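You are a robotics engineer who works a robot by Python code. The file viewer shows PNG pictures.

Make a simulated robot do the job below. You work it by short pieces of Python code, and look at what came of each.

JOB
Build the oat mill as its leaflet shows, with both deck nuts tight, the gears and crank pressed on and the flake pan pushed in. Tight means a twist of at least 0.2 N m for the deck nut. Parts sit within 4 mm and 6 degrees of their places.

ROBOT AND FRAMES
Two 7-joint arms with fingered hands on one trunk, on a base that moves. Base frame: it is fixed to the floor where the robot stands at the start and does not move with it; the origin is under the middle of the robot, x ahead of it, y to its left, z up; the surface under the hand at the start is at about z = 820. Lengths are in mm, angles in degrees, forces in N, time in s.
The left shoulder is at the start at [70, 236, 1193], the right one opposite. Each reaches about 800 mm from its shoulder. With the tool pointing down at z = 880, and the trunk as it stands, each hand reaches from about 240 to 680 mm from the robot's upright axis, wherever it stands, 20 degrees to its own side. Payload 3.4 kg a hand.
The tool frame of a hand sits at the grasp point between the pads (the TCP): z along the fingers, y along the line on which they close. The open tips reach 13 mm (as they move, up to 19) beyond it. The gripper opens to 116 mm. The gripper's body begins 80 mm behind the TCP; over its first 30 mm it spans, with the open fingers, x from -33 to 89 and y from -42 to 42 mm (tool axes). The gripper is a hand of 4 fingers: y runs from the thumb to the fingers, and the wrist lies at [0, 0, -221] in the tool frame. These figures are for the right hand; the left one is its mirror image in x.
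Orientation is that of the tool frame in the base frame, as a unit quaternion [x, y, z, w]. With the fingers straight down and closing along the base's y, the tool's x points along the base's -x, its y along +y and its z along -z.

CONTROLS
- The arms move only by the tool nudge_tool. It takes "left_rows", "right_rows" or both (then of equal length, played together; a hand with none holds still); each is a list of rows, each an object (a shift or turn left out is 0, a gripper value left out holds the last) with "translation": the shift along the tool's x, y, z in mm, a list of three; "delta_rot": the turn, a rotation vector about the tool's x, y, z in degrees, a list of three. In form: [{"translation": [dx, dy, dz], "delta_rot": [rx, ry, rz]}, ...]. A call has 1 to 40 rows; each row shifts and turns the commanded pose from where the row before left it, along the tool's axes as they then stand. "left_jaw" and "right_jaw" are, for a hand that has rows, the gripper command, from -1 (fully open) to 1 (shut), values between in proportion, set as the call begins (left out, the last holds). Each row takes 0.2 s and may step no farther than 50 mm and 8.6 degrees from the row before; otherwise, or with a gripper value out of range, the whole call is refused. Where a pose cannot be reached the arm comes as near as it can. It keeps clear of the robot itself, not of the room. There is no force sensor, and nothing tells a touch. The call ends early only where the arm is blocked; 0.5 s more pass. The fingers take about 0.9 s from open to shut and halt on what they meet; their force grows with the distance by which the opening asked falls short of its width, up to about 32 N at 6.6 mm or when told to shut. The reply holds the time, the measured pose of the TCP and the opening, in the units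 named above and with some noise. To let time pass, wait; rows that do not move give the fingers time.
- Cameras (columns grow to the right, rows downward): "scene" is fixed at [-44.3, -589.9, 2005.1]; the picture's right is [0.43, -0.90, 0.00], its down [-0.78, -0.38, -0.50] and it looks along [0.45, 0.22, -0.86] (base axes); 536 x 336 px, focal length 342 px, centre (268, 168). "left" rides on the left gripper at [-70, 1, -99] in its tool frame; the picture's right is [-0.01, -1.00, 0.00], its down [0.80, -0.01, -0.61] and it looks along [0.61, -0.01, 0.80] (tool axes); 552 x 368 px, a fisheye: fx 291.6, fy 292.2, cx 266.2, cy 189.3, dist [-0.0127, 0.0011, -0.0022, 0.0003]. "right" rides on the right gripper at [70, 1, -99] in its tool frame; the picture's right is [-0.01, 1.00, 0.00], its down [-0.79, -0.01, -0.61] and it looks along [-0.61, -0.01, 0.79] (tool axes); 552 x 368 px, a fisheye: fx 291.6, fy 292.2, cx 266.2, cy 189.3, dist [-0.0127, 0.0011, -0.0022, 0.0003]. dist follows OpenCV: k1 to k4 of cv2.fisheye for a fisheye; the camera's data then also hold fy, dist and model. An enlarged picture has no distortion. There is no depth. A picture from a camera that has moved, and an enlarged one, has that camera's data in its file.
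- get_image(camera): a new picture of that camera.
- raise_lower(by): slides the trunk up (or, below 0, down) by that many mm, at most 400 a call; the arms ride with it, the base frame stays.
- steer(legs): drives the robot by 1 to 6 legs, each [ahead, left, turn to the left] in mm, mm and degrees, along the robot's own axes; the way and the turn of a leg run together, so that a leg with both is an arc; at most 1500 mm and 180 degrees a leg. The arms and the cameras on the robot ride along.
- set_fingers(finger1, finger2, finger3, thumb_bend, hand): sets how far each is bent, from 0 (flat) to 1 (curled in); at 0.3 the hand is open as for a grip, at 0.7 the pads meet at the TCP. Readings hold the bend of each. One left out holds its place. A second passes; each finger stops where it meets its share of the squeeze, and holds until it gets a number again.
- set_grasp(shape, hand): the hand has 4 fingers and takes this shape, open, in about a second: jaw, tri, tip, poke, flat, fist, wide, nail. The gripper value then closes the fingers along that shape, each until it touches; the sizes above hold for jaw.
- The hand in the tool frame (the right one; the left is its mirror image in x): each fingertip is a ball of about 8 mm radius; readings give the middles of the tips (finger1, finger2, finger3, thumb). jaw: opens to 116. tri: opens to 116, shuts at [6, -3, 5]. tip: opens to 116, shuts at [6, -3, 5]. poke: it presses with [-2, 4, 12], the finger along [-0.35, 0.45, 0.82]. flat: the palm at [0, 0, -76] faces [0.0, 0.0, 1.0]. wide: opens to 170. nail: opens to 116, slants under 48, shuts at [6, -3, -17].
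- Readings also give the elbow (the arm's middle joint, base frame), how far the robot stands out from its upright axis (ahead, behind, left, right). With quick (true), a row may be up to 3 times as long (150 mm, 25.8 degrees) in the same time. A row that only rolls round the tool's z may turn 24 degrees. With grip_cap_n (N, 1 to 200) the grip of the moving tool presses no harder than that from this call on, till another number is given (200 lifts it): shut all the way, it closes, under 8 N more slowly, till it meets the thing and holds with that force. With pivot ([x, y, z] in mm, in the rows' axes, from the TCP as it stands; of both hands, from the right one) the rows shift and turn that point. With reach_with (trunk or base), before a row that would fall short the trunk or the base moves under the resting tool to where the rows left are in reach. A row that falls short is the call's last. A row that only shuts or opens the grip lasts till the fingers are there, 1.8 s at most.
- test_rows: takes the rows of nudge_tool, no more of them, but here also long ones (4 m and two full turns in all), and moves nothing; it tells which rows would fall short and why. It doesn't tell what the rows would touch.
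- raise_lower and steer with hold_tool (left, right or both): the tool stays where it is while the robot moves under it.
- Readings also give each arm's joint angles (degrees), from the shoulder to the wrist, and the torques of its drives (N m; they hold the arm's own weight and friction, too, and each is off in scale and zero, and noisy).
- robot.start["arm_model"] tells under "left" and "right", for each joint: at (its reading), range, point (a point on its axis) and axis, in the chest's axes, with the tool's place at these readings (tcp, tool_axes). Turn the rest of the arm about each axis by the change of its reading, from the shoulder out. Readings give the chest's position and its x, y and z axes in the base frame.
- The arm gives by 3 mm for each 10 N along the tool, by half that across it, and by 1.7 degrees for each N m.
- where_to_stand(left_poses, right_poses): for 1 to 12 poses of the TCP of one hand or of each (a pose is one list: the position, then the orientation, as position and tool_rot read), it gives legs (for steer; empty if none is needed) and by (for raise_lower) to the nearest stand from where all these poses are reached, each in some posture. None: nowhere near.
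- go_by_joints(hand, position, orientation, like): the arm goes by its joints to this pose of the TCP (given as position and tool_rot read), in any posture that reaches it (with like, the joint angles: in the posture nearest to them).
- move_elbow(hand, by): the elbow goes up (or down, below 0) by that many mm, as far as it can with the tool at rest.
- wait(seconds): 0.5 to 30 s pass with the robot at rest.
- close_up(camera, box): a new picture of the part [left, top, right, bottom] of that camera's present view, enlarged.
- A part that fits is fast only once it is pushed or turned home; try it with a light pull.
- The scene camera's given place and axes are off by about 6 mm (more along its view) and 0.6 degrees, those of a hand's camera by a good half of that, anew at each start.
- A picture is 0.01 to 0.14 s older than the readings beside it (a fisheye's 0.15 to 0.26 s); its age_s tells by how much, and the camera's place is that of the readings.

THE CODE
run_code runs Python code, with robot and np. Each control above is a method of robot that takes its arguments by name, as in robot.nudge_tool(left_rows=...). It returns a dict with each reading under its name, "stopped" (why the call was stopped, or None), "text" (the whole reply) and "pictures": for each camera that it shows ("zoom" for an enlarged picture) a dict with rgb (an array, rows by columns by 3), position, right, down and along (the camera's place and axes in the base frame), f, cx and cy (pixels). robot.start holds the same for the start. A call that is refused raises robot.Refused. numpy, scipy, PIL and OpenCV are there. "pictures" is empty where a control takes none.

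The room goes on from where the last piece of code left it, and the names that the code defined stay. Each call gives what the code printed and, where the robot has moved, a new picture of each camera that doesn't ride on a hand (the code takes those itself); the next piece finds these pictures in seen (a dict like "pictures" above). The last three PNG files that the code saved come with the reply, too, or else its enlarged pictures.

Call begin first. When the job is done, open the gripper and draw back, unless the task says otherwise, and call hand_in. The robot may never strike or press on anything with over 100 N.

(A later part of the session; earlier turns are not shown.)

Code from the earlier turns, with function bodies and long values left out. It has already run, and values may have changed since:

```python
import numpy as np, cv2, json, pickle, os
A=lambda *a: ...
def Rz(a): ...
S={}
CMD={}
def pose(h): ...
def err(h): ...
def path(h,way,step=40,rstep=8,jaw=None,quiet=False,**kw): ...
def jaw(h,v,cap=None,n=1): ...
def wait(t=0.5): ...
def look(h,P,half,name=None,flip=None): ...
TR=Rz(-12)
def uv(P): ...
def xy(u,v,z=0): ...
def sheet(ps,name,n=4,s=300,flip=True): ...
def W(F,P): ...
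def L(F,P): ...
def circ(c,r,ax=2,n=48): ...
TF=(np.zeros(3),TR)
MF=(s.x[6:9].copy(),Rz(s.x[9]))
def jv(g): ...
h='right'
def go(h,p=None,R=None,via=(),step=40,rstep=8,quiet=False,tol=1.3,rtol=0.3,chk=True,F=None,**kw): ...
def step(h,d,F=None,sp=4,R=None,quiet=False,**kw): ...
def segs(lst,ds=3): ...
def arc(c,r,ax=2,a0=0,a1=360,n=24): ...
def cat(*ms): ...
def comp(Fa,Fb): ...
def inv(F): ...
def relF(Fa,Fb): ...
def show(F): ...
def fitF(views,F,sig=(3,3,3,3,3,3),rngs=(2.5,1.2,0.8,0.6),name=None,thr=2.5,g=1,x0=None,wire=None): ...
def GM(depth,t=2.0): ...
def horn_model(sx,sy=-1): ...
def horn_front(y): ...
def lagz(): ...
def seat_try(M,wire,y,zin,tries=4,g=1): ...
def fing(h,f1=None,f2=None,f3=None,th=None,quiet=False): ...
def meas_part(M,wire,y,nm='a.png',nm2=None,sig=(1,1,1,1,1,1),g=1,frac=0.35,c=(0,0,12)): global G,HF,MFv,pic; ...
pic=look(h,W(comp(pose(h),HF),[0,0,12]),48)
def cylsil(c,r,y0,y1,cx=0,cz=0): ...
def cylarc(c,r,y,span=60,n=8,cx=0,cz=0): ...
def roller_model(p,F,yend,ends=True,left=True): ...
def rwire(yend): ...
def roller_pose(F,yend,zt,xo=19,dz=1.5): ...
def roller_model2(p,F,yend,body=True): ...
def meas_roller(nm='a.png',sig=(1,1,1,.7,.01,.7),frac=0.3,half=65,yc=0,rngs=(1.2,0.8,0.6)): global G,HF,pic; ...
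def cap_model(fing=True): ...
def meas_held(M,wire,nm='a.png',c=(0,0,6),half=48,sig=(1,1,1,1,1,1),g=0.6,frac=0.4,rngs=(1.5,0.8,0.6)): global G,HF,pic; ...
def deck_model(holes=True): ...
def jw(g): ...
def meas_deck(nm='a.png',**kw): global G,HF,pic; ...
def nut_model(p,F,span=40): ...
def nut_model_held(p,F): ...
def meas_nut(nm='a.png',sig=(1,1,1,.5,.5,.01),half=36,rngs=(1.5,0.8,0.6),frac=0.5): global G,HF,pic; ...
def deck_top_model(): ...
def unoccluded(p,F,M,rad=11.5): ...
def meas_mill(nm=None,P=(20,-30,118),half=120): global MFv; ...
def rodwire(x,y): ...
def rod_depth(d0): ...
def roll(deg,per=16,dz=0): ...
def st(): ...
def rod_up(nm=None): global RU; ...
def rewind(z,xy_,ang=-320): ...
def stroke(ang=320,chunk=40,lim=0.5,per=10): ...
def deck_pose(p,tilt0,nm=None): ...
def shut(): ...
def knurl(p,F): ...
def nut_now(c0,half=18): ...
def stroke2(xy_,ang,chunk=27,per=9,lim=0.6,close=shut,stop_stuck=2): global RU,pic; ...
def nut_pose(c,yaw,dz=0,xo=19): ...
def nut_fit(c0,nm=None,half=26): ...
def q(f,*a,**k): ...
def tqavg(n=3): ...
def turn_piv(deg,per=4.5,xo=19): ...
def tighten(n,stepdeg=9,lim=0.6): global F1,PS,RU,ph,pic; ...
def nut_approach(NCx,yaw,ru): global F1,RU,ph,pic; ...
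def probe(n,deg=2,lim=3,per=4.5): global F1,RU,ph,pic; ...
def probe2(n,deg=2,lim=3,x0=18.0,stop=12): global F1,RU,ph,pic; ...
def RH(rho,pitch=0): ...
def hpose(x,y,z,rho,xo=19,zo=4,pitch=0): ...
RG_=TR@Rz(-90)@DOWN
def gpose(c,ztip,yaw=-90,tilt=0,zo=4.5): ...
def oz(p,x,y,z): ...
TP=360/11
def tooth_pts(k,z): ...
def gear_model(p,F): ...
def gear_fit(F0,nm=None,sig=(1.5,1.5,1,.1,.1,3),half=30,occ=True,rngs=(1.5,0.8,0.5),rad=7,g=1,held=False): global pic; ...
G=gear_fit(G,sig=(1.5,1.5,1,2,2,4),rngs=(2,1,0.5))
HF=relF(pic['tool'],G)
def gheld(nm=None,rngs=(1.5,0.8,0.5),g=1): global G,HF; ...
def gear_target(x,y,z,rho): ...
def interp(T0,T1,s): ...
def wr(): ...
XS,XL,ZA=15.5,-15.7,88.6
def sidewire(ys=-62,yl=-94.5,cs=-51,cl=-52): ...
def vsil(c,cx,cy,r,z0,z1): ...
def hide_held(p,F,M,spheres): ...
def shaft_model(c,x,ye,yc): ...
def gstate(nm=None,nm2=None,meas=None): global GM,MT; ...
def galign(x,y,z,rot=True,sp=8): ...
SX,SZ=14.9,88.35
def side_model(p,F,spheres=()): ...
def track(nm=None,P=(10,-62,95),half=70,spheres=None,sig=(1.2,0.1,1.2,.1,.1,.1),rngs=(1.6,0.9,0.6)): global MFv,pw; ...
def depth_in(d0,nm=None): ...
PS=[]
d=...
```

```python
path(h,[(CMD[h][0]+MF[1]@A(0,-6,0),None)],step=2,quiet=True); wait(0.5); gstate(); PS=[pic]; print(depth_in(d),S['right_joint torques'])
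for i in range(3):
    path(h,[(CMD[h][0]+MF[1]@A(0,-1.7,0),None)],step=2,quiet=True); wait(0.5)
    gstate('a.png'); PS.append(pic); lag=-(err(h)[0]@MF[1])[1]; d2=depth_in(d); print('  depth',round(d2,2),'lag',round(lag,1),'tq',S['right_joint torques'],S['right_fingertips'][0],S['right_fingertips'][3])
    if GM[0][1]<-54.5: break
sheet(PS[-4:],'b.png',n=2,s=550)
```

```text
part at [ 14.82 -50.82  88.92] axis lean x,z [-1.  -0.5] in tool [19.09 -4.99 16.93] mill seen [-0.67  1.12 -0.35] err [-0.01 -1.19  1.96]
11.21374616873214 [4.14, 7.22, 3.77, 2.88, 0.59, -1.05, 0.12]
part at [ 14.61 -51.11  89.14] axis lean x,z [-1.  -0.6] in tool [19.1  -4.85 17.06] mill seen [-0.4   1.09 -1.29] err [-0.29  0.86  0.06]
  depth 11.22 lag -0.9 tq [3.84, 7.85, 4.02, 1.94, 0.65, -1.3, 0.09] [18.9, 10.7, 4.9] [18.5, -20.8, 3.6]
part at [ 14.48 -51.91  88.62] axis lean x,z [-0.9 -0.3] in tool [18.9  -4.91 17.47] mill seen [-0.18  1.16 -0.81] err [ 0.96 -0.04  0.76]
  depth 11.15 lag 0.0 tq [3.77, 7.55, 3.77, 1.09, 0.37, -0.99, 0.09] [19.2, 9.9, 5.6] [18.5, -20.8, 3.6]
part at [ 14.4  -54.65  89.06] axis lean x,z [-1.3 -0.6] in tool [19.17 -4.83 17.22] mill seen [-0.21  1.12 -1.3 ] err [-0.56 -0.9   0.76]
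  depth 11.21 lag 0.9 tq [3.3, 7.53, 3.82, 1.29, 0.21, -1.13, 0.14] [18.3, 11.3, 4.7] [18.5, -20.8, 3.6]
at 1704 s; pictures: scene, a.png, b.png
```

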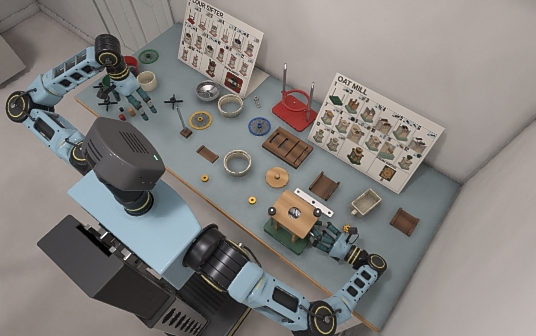

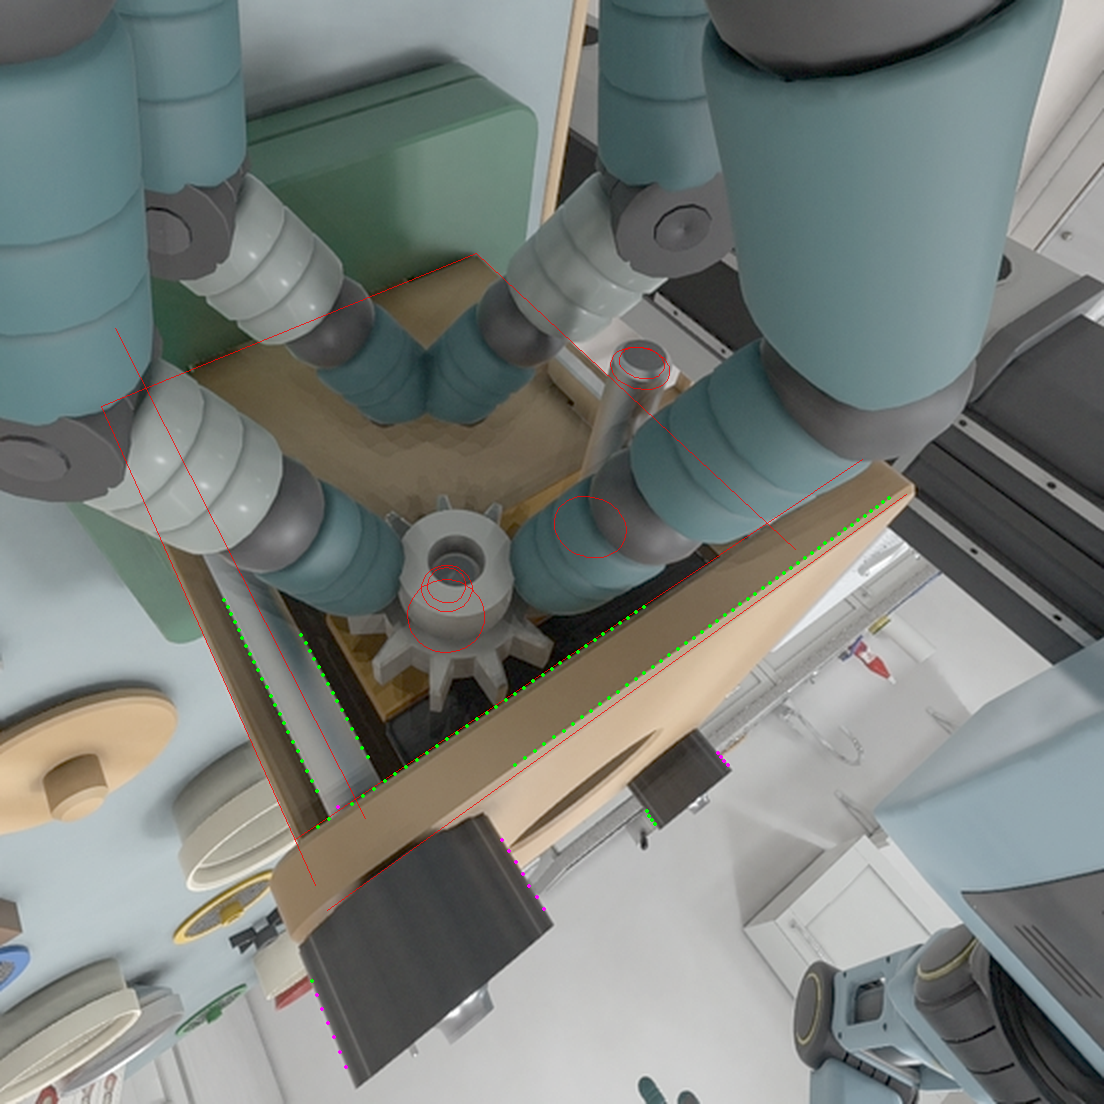

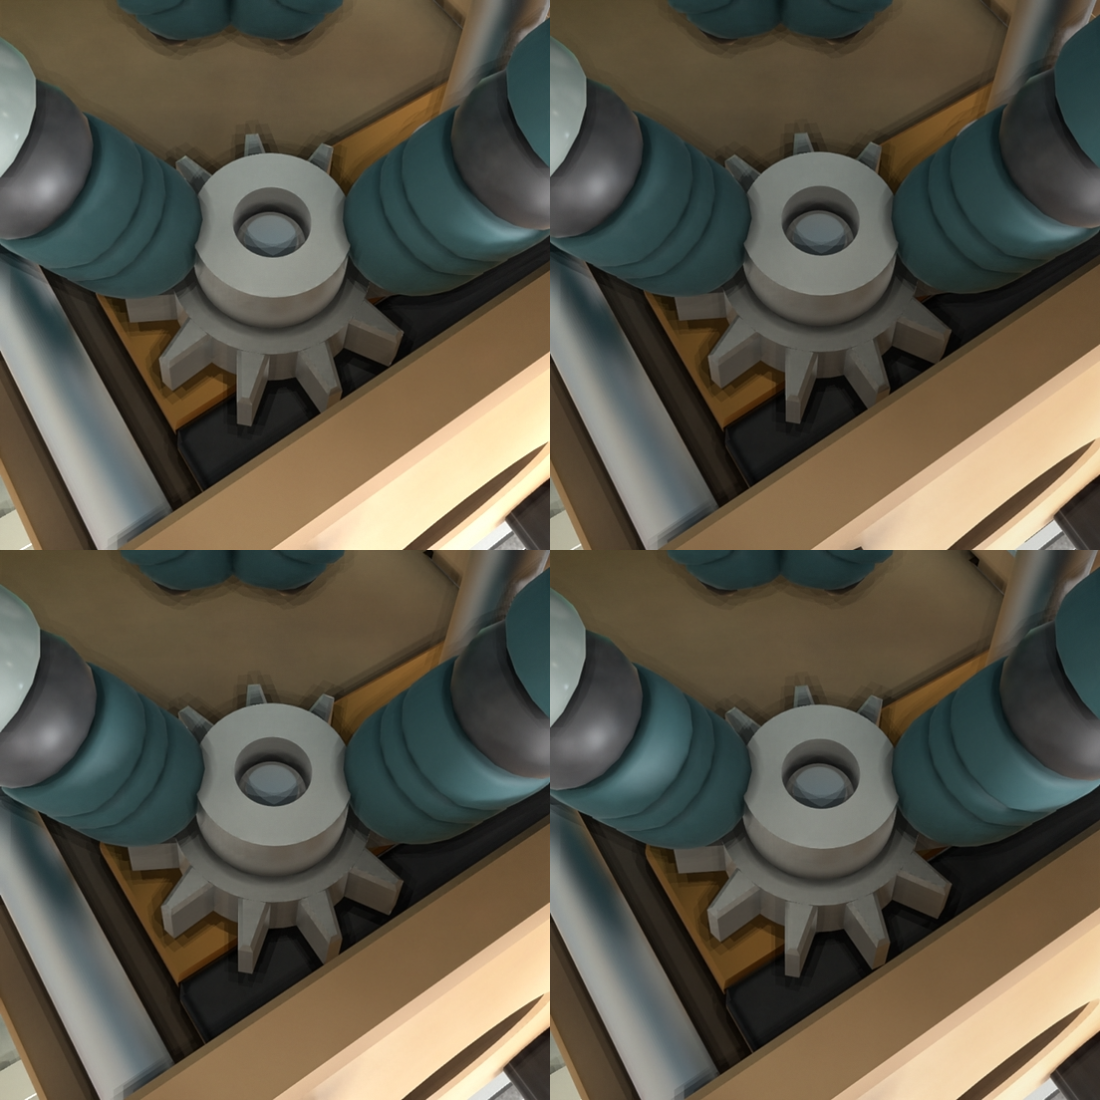

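```python
PS=[]
for i in range(3):
    path(h,[(CMD[h][0]+MF[1]@A(0,-1.7,0),None)],step=2,quiet=True); wait(0.5)
    gstate('a.png'); PS.append(pic); lag=-(err(h)[0]@MF[1])[1]; d2=depth_in(d); print('  depth',round(d2,2),'lag',round(lag,1),'tq',S['right_joint torques'],S['right_fingertips'][0],S['right_fingertips'][3])
    if lag<-1.8 or HF[0][2]>18.6 or GM[0][1]<-58: break
sheet(PS[-4:],'b.png',n=2,s=550)
```

```text
part at [ 14.37 -55.01  89.12] axis lean x,z [-1.2 -0.5] in tool [19.13 -4.49 17.58] mill seen [-0.32  1.14 -0.92] err [-0.89  0.43  1.06]
  depth 11.21 lag -0.4 tq [4.43, 8.66, 4.62, 0.45, 0.8, -1.12, 0.08] [18.3, 11.3, 4.7] [18.5, -20.8, 3.6]
part at [ 14.41 -54.64  89.04] axis lean x,z [-1.2 -0.4] in tool [19.1  -4.28 17.84] mill seen [-1.06  1.15 -0.75] err [-1.09  3.11  1.86]
  depth 11.22 lag -3.1 tq [4.9, 8.75, 5.17, -0.03, 1.08, -0.95, 0.12] [18.3, 11.3, 4.7] [18.5, -20.8, 3.6]
at 1706 s; pictures: scene, a.png, b.png
```

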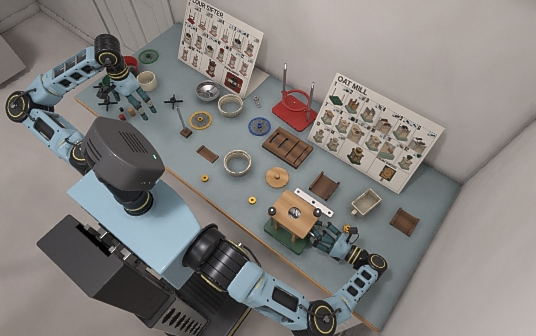

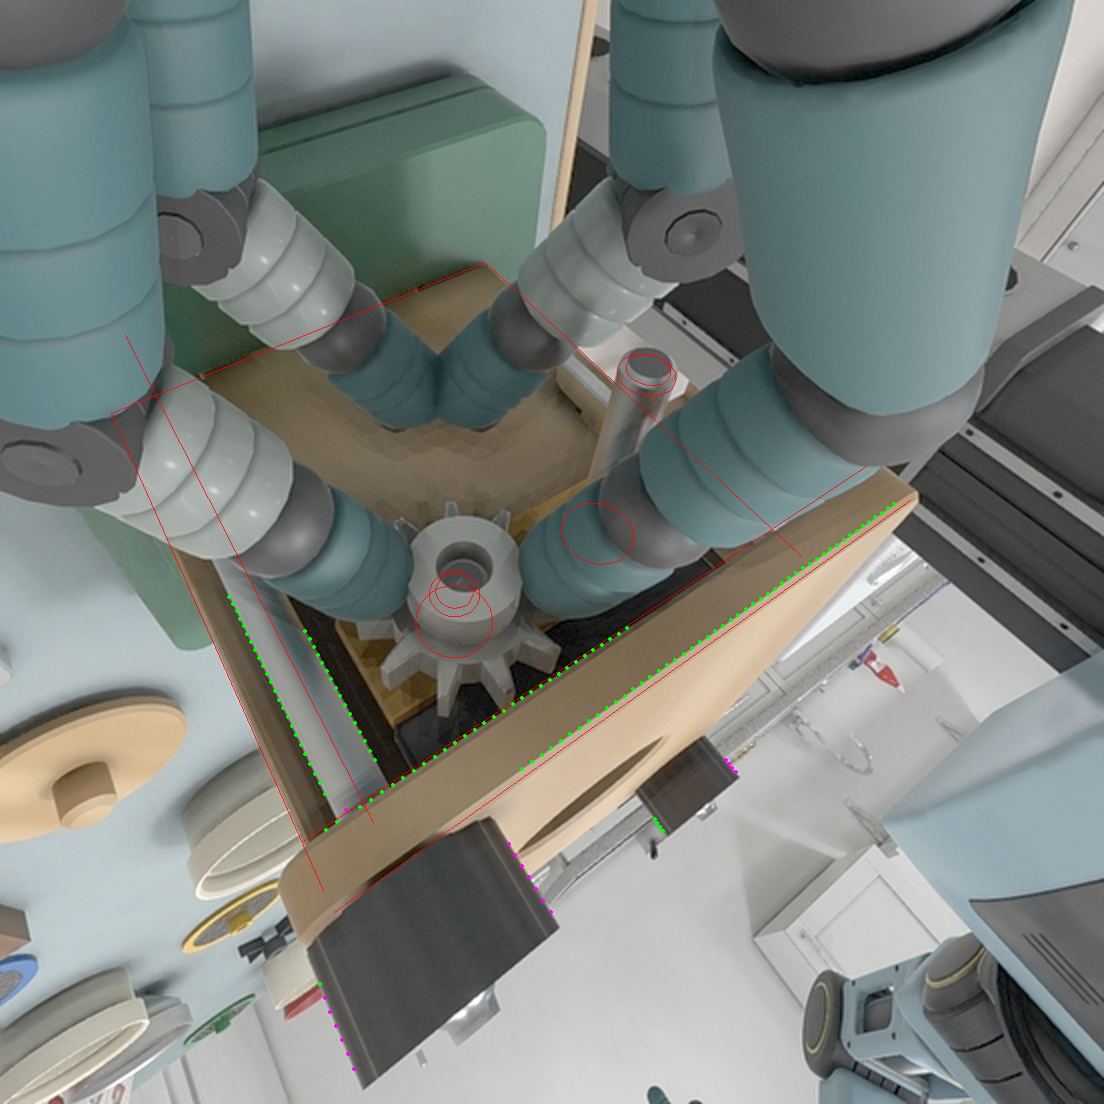

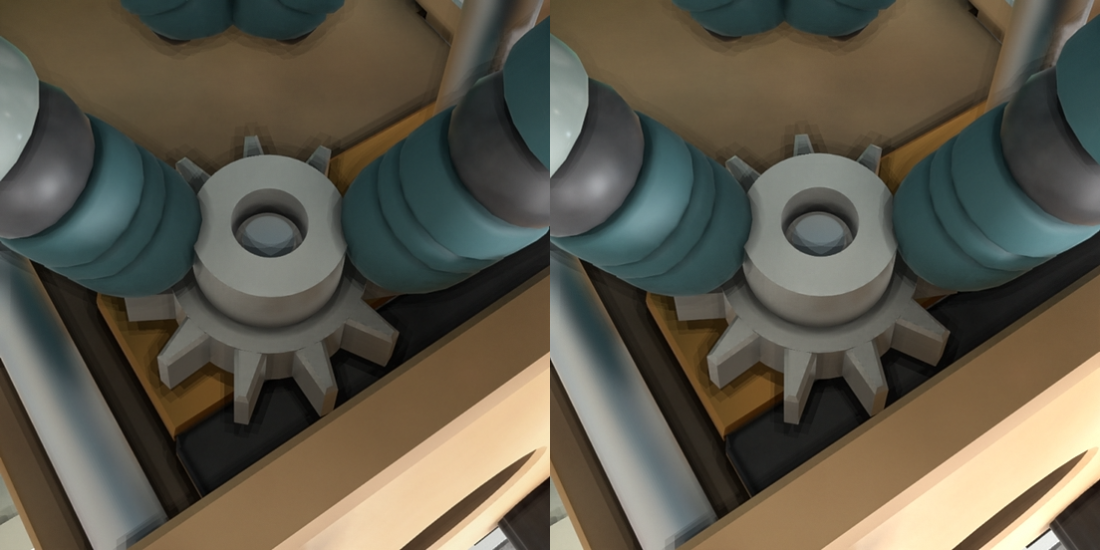

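```python
path(h,[(CMD[h][0]+MF[1]@A(0,4.8,0),None)],step=2,quiet=True); wait(0.5); gstate()
print(S['right_bend'],S['right_fingertips'])
b=S['right_bend']
fing(h,f1=b[0]-0.03,th=b[3]-0.02)
gstate('a.png','b.png')
```

```text
part at [ 15.16 -52.41  89.03] axis lean x,z [-1.2 -0.5] in tool [19.13 -4.38 17.62] mill seen [-0.89  1.11 -0.52] err [-0.14  0.65  1.66]
[0.68, 0.71, 0.71, 0.6] [[18.3, 11.3, 4.7], [-18.6, 4.6, 5.0], [-19.0, -5.2, 5.1], [18.5, -20.8, 3.6]]
right bend [0.66, 0.71, 0.71, 0.57] tips [[18.8, 14.3, 5.2], [-18.6, 4.6, 5.0], [-19.0, -5.2, 5.1], [19.1, -24.8, 4.1]] gap 24.1
part at [ 14.88 -52.16  88.54] axis lean x,z [-1.1 -0.6] in tool [18.41 -4.16 17.86] mill seen [-0.78  1.09 -0.56] err [-0.14  0.65  1.86]
at 1709 s; pictures: scene, b.png, a.png
```

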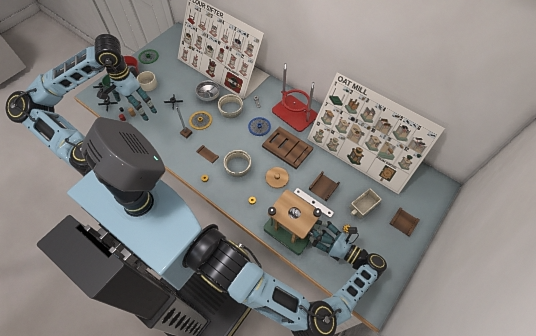

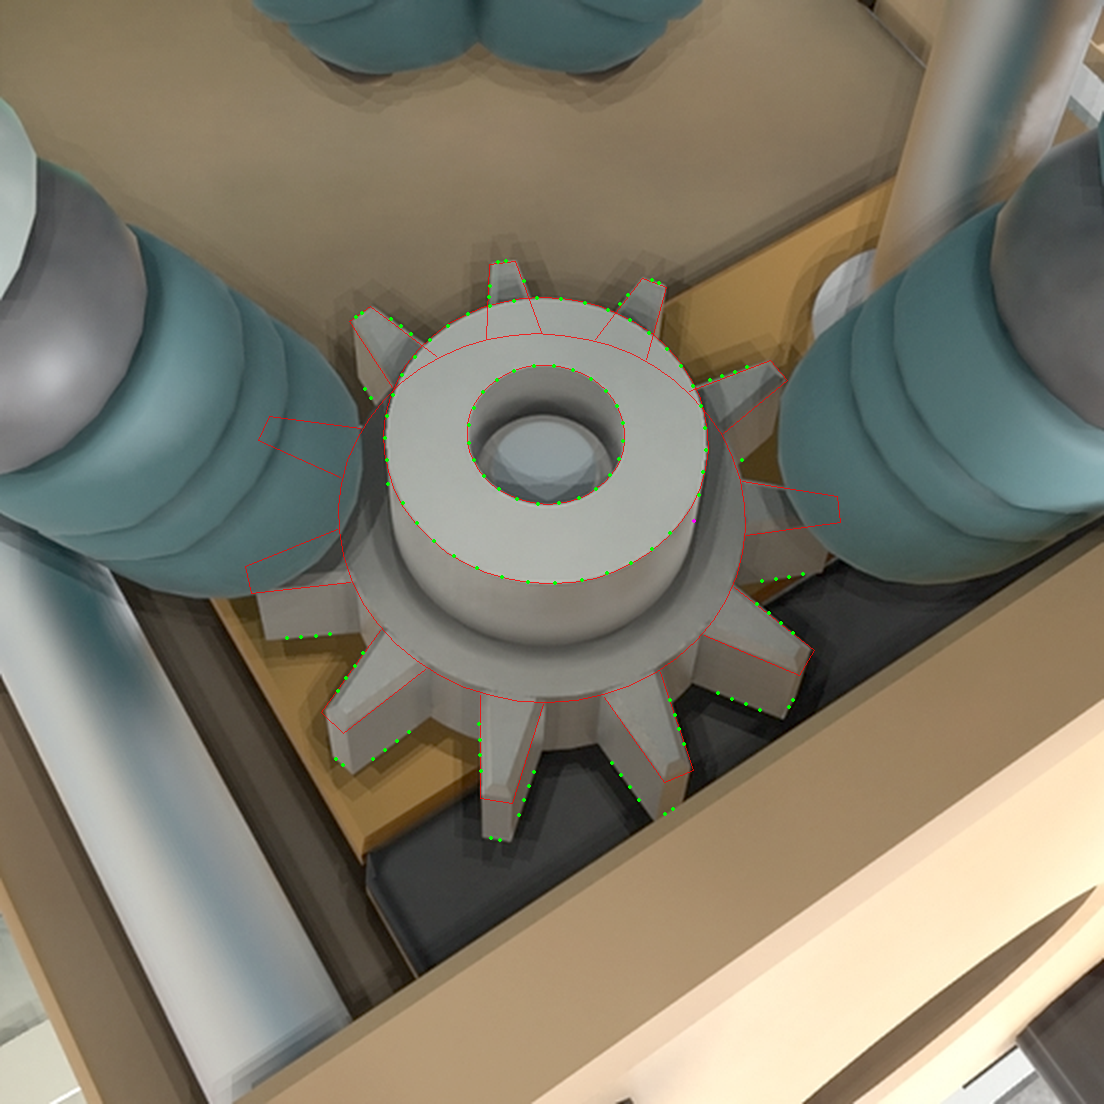

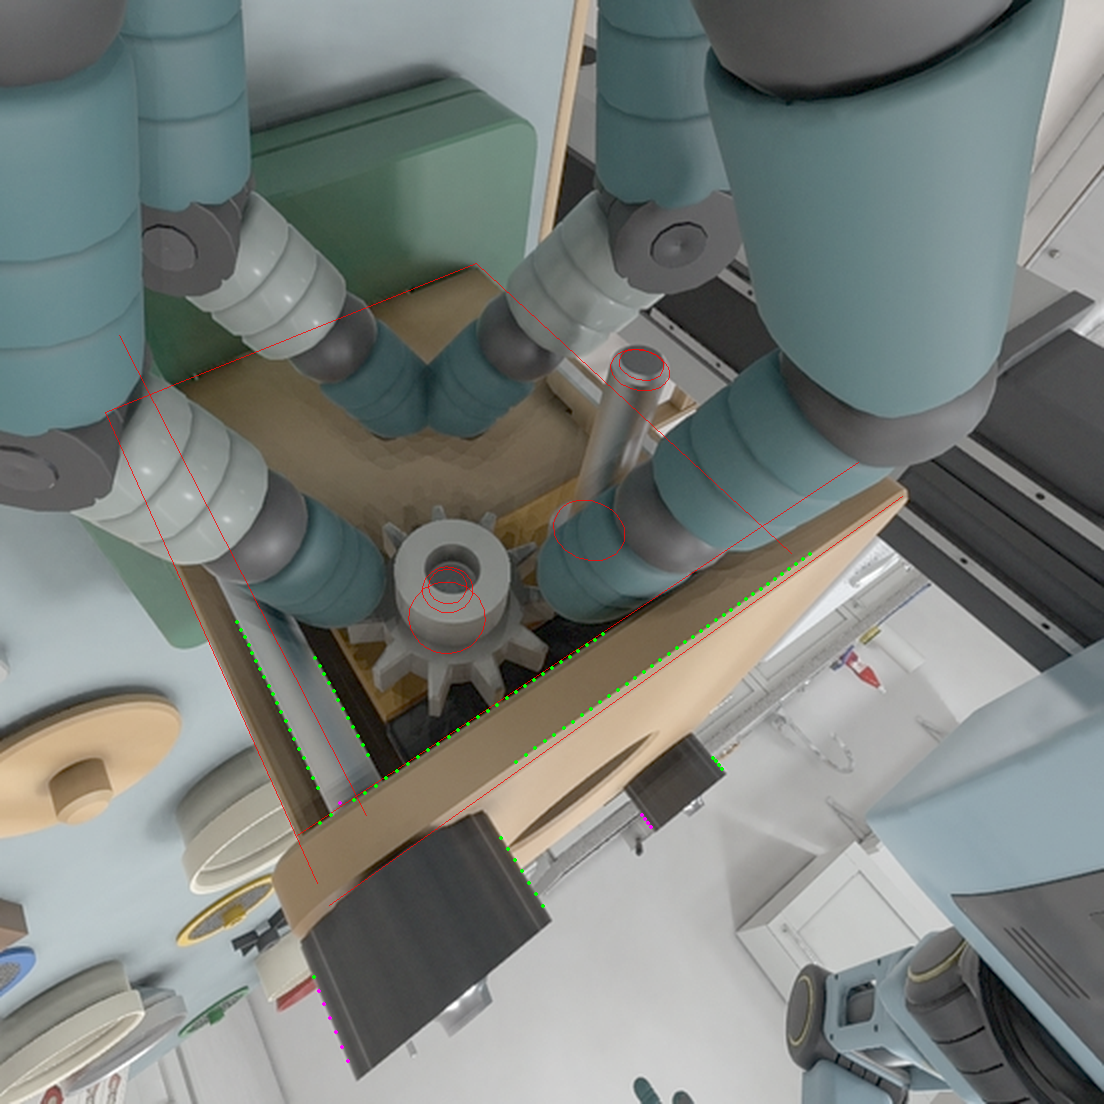

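```python
GWm=GM
step(h,A(0,-52,0),MF,8)
def gear_on(Gm,nm=None,sig=(1,.5,1,1,1,4)):
    """fit a gear that sits on the mill; Gm in mill coordinates"""
    MTl=q(track,spheres=[]); Fv=comp(pose(h),MTl)
    F=gear_fit(comp(Fv,Gm),nm,sig=(1,1,.7,1,1,4),g=0.7,rad=9); Gn=relF(MTl,relF(pic['tool'],F)); t=Gn[1][:,0]
    print('gear at',Gn[0].round(2),'lean',np.degrees(np.arcsin(Gn[1][[0,2],2])).round(1),'tooth angle from +x toward +z',round(np.degrees(np.arctan2(t[2],t[0]))%TP,1)); return Gn
step(h,A(-22,0,-14),MF,10); wr()
GWm=gear_on(GWm,'a.png')
MT=track('b.png',spheres=[])
pv=look(h,W(MF,[-15,-75,88]),30); Fv=comp(pv['tool'],MT); c=L(Fv,pv['position']); print(c)
Fl=fitF([(pv,unoccluded(pv,Fv,cat(shaft_model(c,XL,-96,-53),segs(cylsil(c,4,-90,-58,XL,ZA))),rad=8))],Fv,sig=(1.5,1.5,1.5,.01,.01,.01),rngs=(1.8,0.9,0.5),thr=1,name='c.png',wire=sidewire(yl=-96,cl=-53)[3:6],g=0.6); print('long end',L(Fv,W(Fl,[XL,-96,ZA])))
```

```text
right at [   6.16 -121.42   72.21] err [-1.98  0.51  3.96] rot [ 0.15 -0.18  0.15] gap 27.4
right at [ -14.7  -123.26   55.71] err [-0.84 -1.33  1.46] rot [0.2  0.01 0.19] gap 27.4
wrist [ 459.55 -744.25  910.73] elbow [ 222.69 -619.13 1062.1 ] chest 1204.7
fit [ 0.8   0.27 -1.32 -0.39  0.16 -0.02] sd [0.04 0.08 0.33 0.25 0.27 0.11] inl 169 / 172
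gear at [ 14.64 -51.55  88.31] lean [-0.8 -0.4] tooth angle from +x toward +z 16.0
fit [-0.25  0.   -0.62  0.03  0.01  0.01] sd [0.08 0.1  0.12 0.09 0.04 0.06] inl 231 / 244
[  22.77 -215.65  117.48]
fit [ 0.34 -0.74  0.06 -0.    0.   -0.  ] sd [0.17 0.56 0.13 0.01 0.01 0.01] inl 85 / 92
long end [-15.36 -96.74  88.66]
at 1713 s; pictures: scene, a.png, b.png, c.png
```

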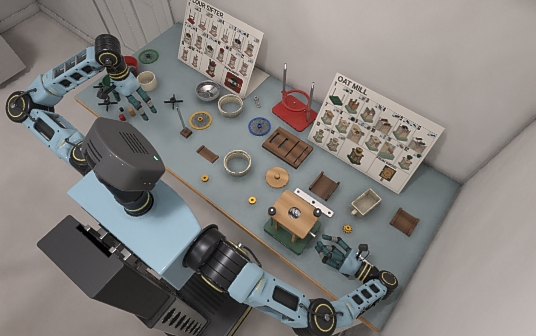

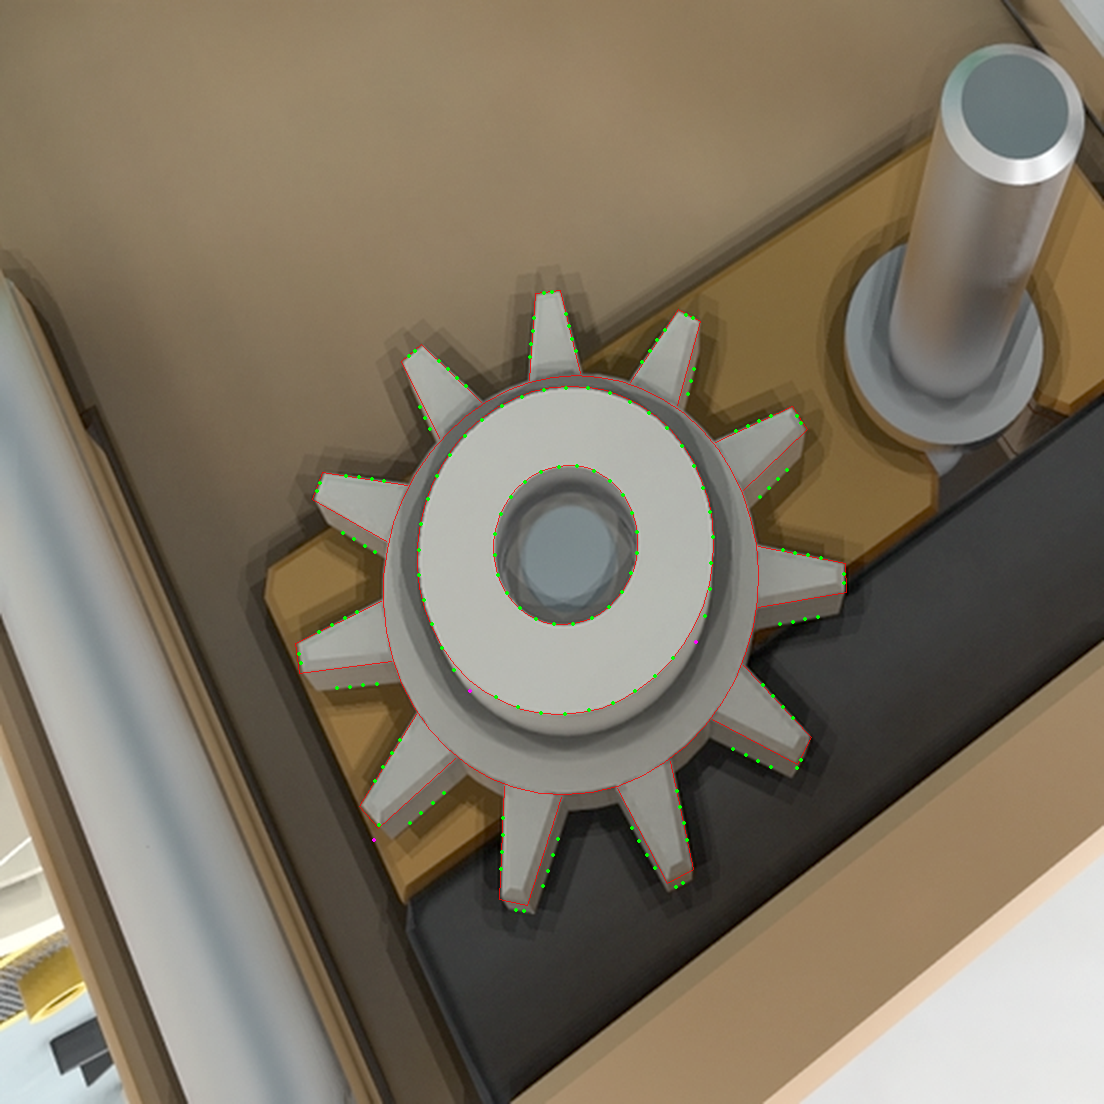

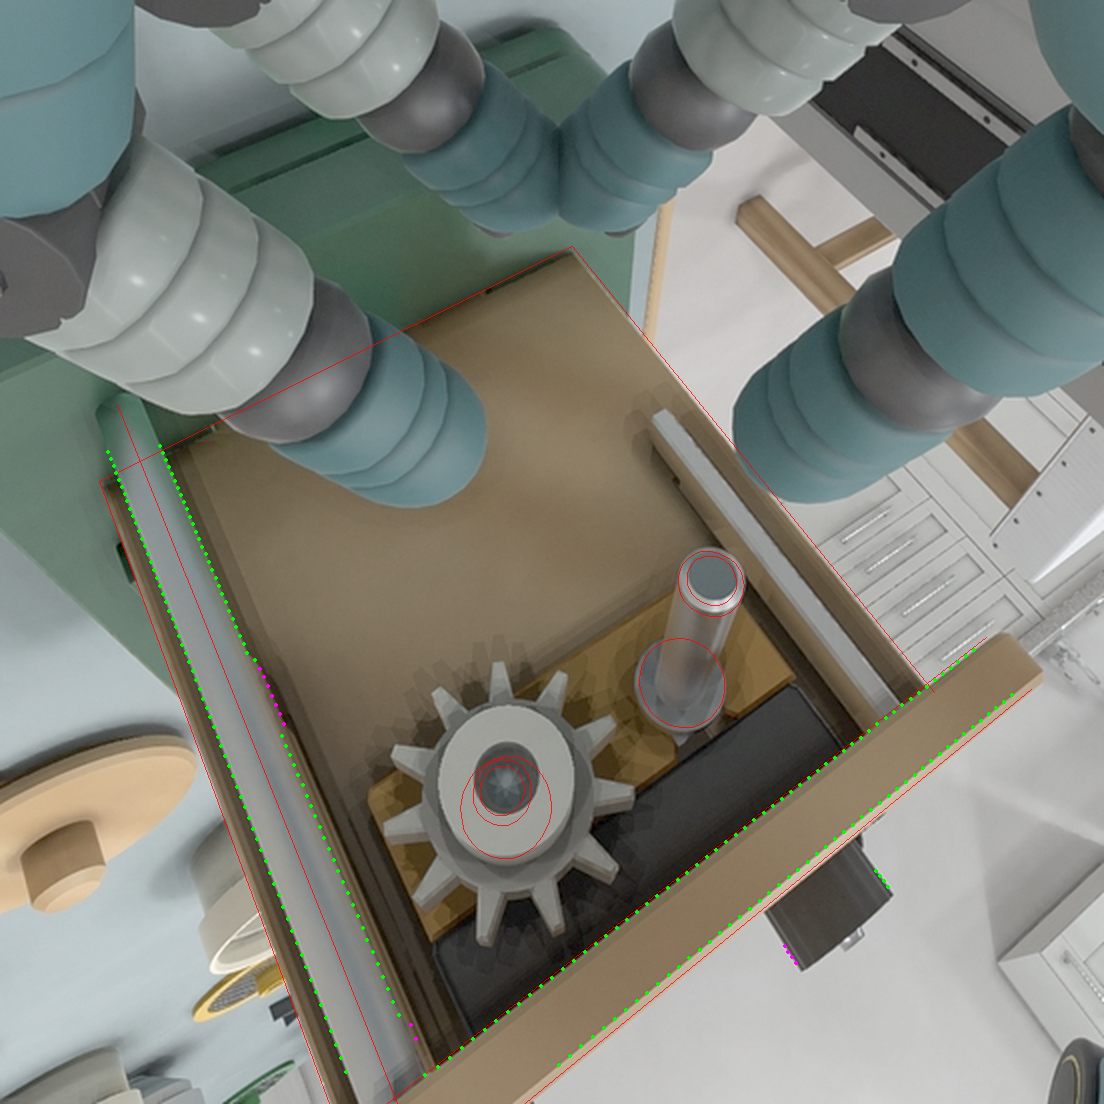

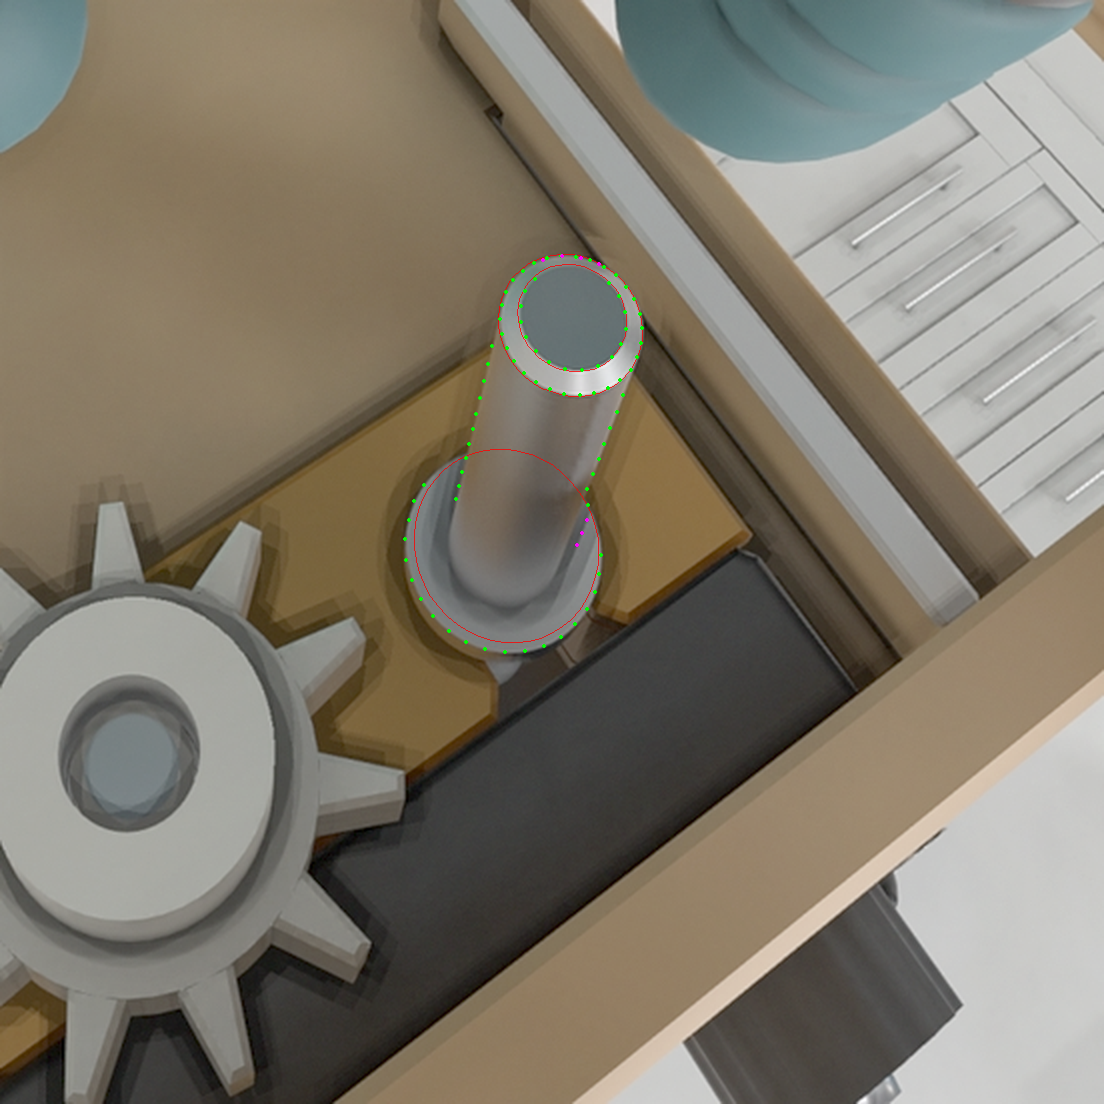

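```python
LX,LZ=-15.35,88.6
step(h,A(10,0,35),MF,15)
T0=CMD[h]; TD=(xy(500,-535,965),RG_)
for s in (0.5,1.0): go(h,*interp(T0,TD,s),rstep=6); wr()
jaw(h,jv(24),cap=8)
GB=xy(587.3,-560.3,820)
go(h,*gpose(GB,60),via=[(xy(585,-580,950),RG_)])
p=look(h,GB+A(0,0,8),30,'a.png')
```

```text
right at [  -6.73 -121.31   92.61] err [-2.87  0.62  3.36] rot [0.2  0.01 0.19] gap 27.4
right at [ 482.32 -527.55  953.1 ] err [-0.57  0.93  0.88] rot [-0.11 -0.18 -0.14] gap 27.4 q [ 12  83 -22  89 128 -88   9] elb [ 207. -662. 1169.]
wrist [ 508.5  -680.3  1110.65] elbow [ 207.28 -661.56 1169.5 ] chest 1205.7
right at [ 498.91 -535.37  964.5 ] err [-1.09 -0.37 -0.5 ] rot [ 0.02  0.16 -0.18] gap 27.4 q [ 24  81 -23 116  83 -94  29] elb [ 218. -657. 1167.]
wrist [ 499.53 -535.31 1185.5 ] elbow [ 218.27 -657.49 1167.2 ] chest 1205.7
right gap 23.0 tips [[20.2, 19.7, 4.6], [-19.1, 20.6, 5.0], [-19.2, -20.6, 5.9], [18.7, -20.4, 5.0]]
right at [ 585.84 -579.26  885.  ] err [-1.46  0.04  0.5 ] rot [ 0.22 -0.27  0.39] gap 23.1 q [ 35  59 -32  86  65 -94  12] elb [ 279. -618. 1093.]
at 1728 s; pictures: scene, a.png
```

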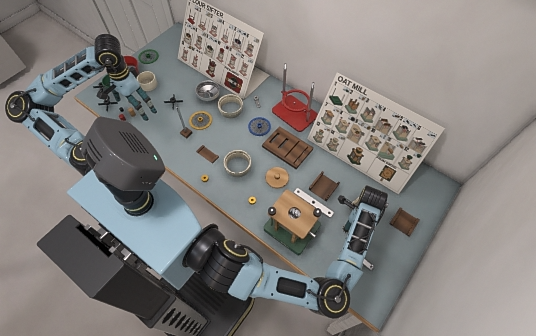

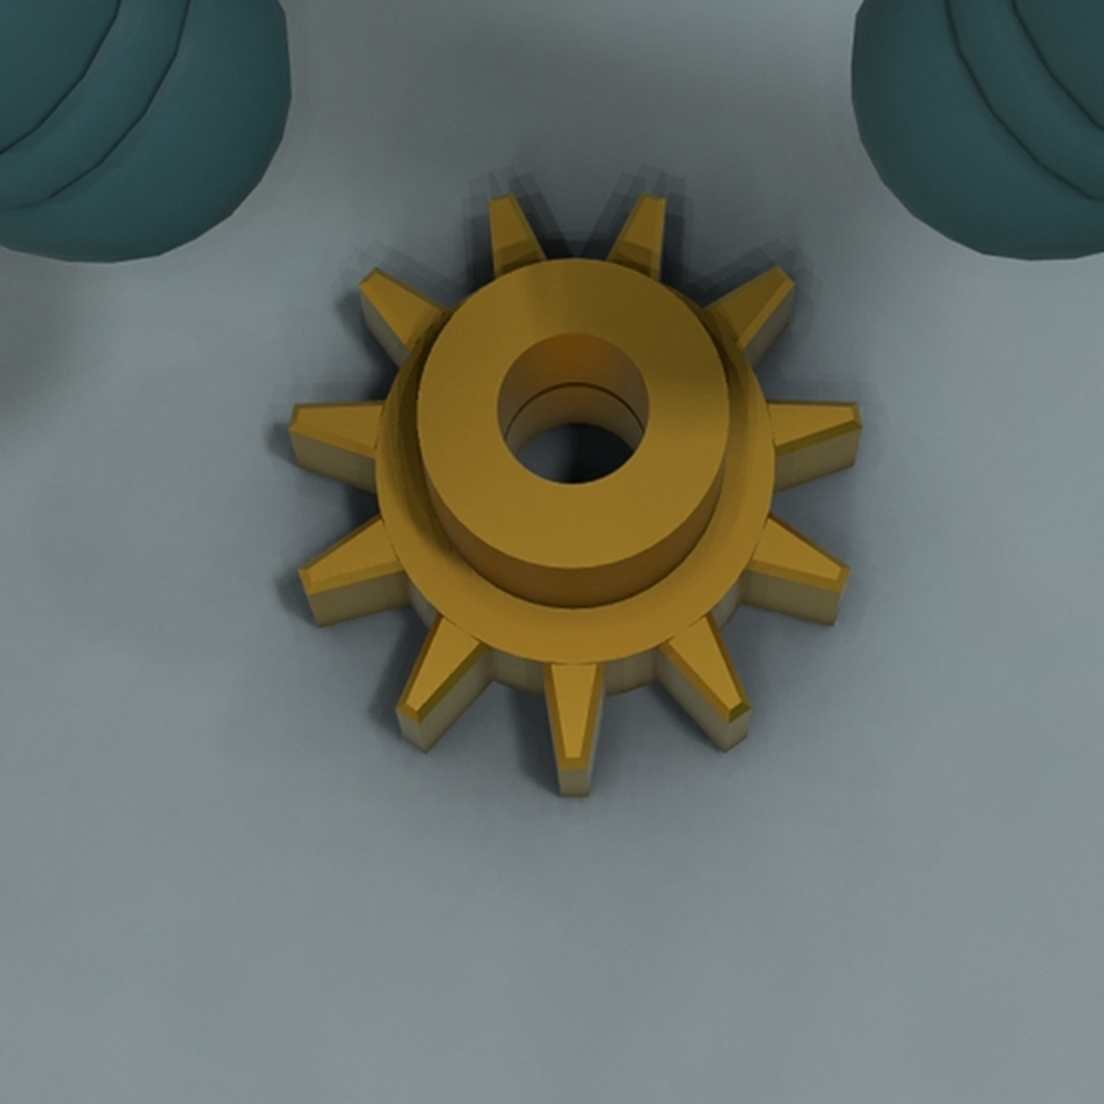

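```python
c=oz(p,574,410,834.5)
G=gear_fit((A(c[0],c[1],821),TR@Rz(24.5))); print(show(relF(TF,G)))
YB=-90+np.degrees(np.arctan2(*(TR.T@G[1])[[1,0],0]))-15.2
go(h,*gpose(A(G[0][0],G[0][1],820),24,yaw=YB),step=12)
def gear_down(zt,n=8):
    global G
    for i in range(n):
        G=q(gear_fit,G,'a.png'); t=L(pic['tool'],G[0]); print('gear in tool',t,'err',err(h)[0],show(relF(TF,G)))
        if t[2]<zt+0.5 or lagz()>3.2: break
        e=t-A(18.8,0,zt); e[2]=np.clip(e[2],1.2,3.5); 
        if t[2]<19.8: e[:2]=0
        path(h,[(CMD[h][0]+pic['tool'][1]@e,None)],step=2.5,quiet=True)
gear_down(17.6)
```

```text
fit [ 0.17  0.26 -0.1   0.08 -0.04  0.37] sd [0.05 0.11 0.34 0.09 0.09 0.14] inl 166 / 167
[ 586.74 -562.53  820.9 ] [ 0.08 -0.02 24.87]
right at [ 590.6 -581.   846.8] err [ 0.68  0.25 -1.7 ] rot [-0.09 -0.24  0.22] gap 23.1 q [ 34  57 -35  81  63 -89   0] elb [ 287. -610. 1081.]
gear in tool [19.89 -0.69 25.33] err [ 0.71  0.11 -1.7 ] [ 586.71 -561.38  821.22] [ 0.19 -0.03 24.52]
gear in tool [18.84  0.37 22.43] err [ 0.75 -1.02 -1.3 ] [ 587.14 -562.14  821.81] [ 0.27 -0.04 24.63]
gear in tool [18.95 -1.01 18.68] err [ 0.47 -0.15 -1.8 ] [ 586.69 -561.77  821.27] [ 0.34 -0.06 24.7 ]
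gear in tool [18.28 -1.16 18.02] err [ 0.07  0.44 -1.6 ] [ 585.9  -561.59  820.68] [ 0.39 -0.06 24.79]
at 1734 s; pictures: scene, a.png
```

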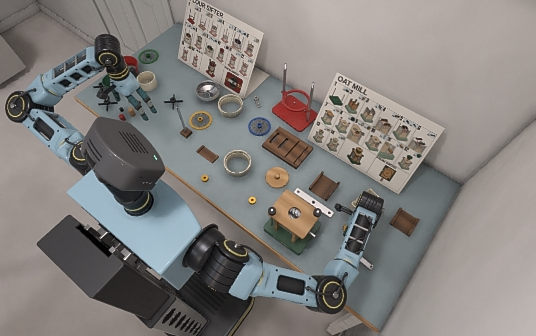

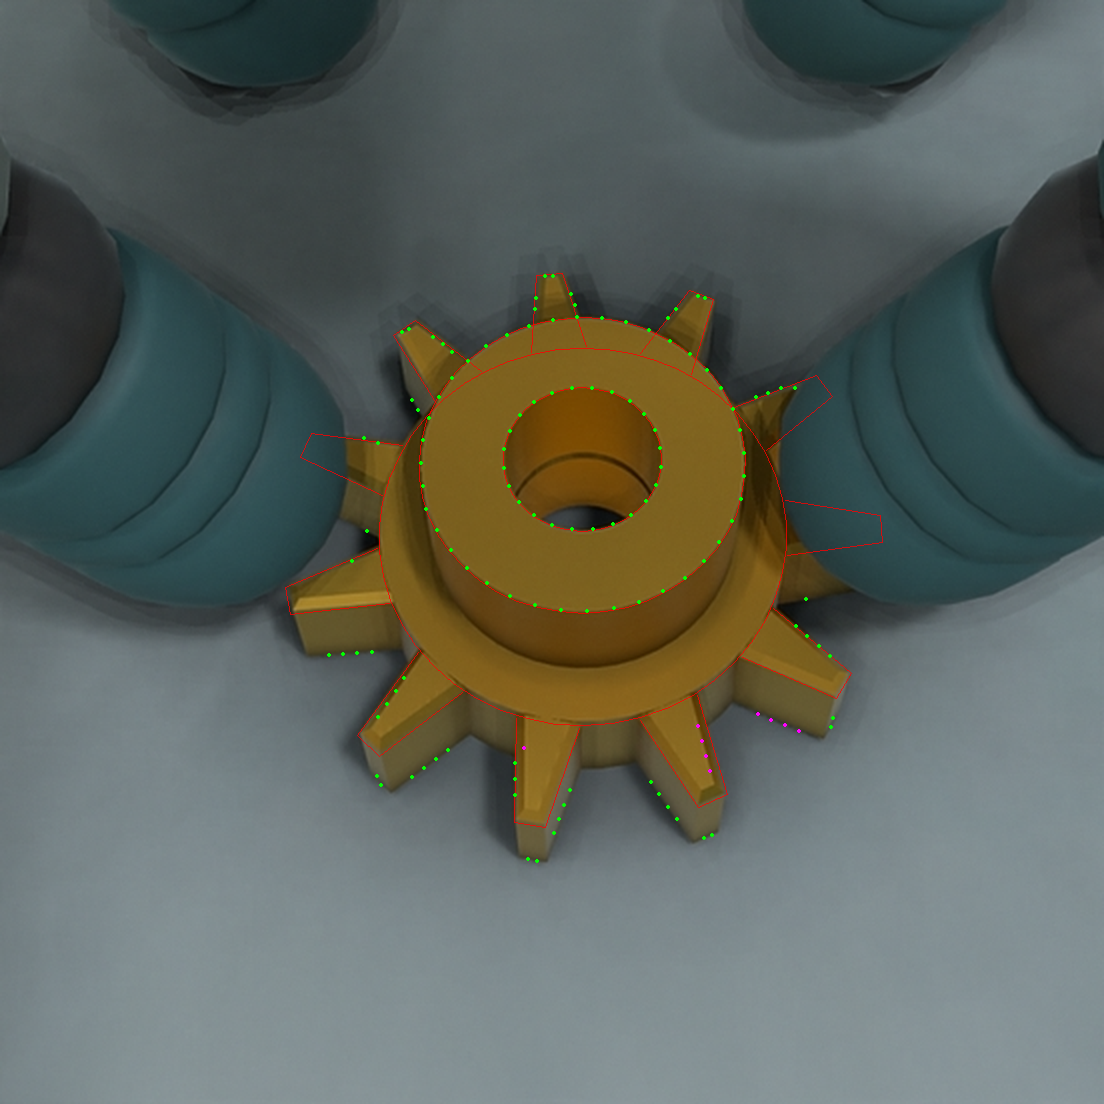

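```python
for i in range(2):
    path(h,[(CMD[h][0]+A(0,0,-1.3),None)],step=2,quiet=True)
    G=q(gear_fit,G); t=L(pic['tool'],G[0]); print('gear in tool',t,'err',err(h)[0])
    if t[2]<17.3: break
jaw(h,1.0,cap=8); wait(1.5); T=S['right_fingertips']; print(T)
HF=relF(pose(h),G); HF=(A(t[0],(T[0][1]+T[3][1])/2,t[2]+0.3),HF[1])
gheld(rngs=(2,1,0.5)); gheld('a.png')
path(h,[(CMD[h][0]+A(0,0,12),None)],step=4,quiet=True)
for i in range(3): gheld('b.png'); print(uv(G[0])); wait(1.5)
```

```text
gear in tool [18.22 -0.59 17.27] err [-0.13 -0.06 -0.8 ]
right gap 10.1 tips [[18.6, 17.3, 4.7], [-18.2, 8.5, 4.3], [-18.6, -6.3, 4.4], [18.4, -16.1, 5.1]]
[[18.8, 16.6, 5.4], [-19.2, 6.9, 4.3], [-18.8, -5.2, 4.8], [19.4, -16.0, 3.8]]
held [18.84  0.51 17.59] axis tilt x,y [ 0.9 -0.1] phase 75.3 tips [18.8, 16.6, 5.4] [19.4, -16.0, 3.8] 107 / 112 t 1737.4
held [18.81  0.53 17.61] axis tilt x,y [ 0.8 -0.1] phase 75.4 tips [18.8, 16.6, 5.4] [19.4, -16.0, 3.8] 109 / 112 t 1737.4
held [18.86  0.45 17.66] axis tilt x,y [ 1.5 -0.1] phase 75.2 tips [18.8, 16.6, 5.4] [19.4, -16.0, 3.8] 107 / 113 t 1738.4
[ 586.82 -561.52  831.97]
held [18.87  0.46 17.63] axis tilt x,y [ 1.5 -0.1] phase 75.2 tips [18.8, 16.6, 5.4] [19.4, -16.0, 3.8] 107 / 112 t 1739.9
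[ 586.77 -561.38  832.  ]
held [18.86  0.47 17.63] axis tilt x,y [ 1.5 -0.1] phase 75.2 tips [18.8, 16.6, 5.4] [19.4, -16.0, 3.8] 107 / 112 t 1741.4
[ 586.78 -561.38  831.99]
at 1743 s; pictures: scene, a.png, b.png
```

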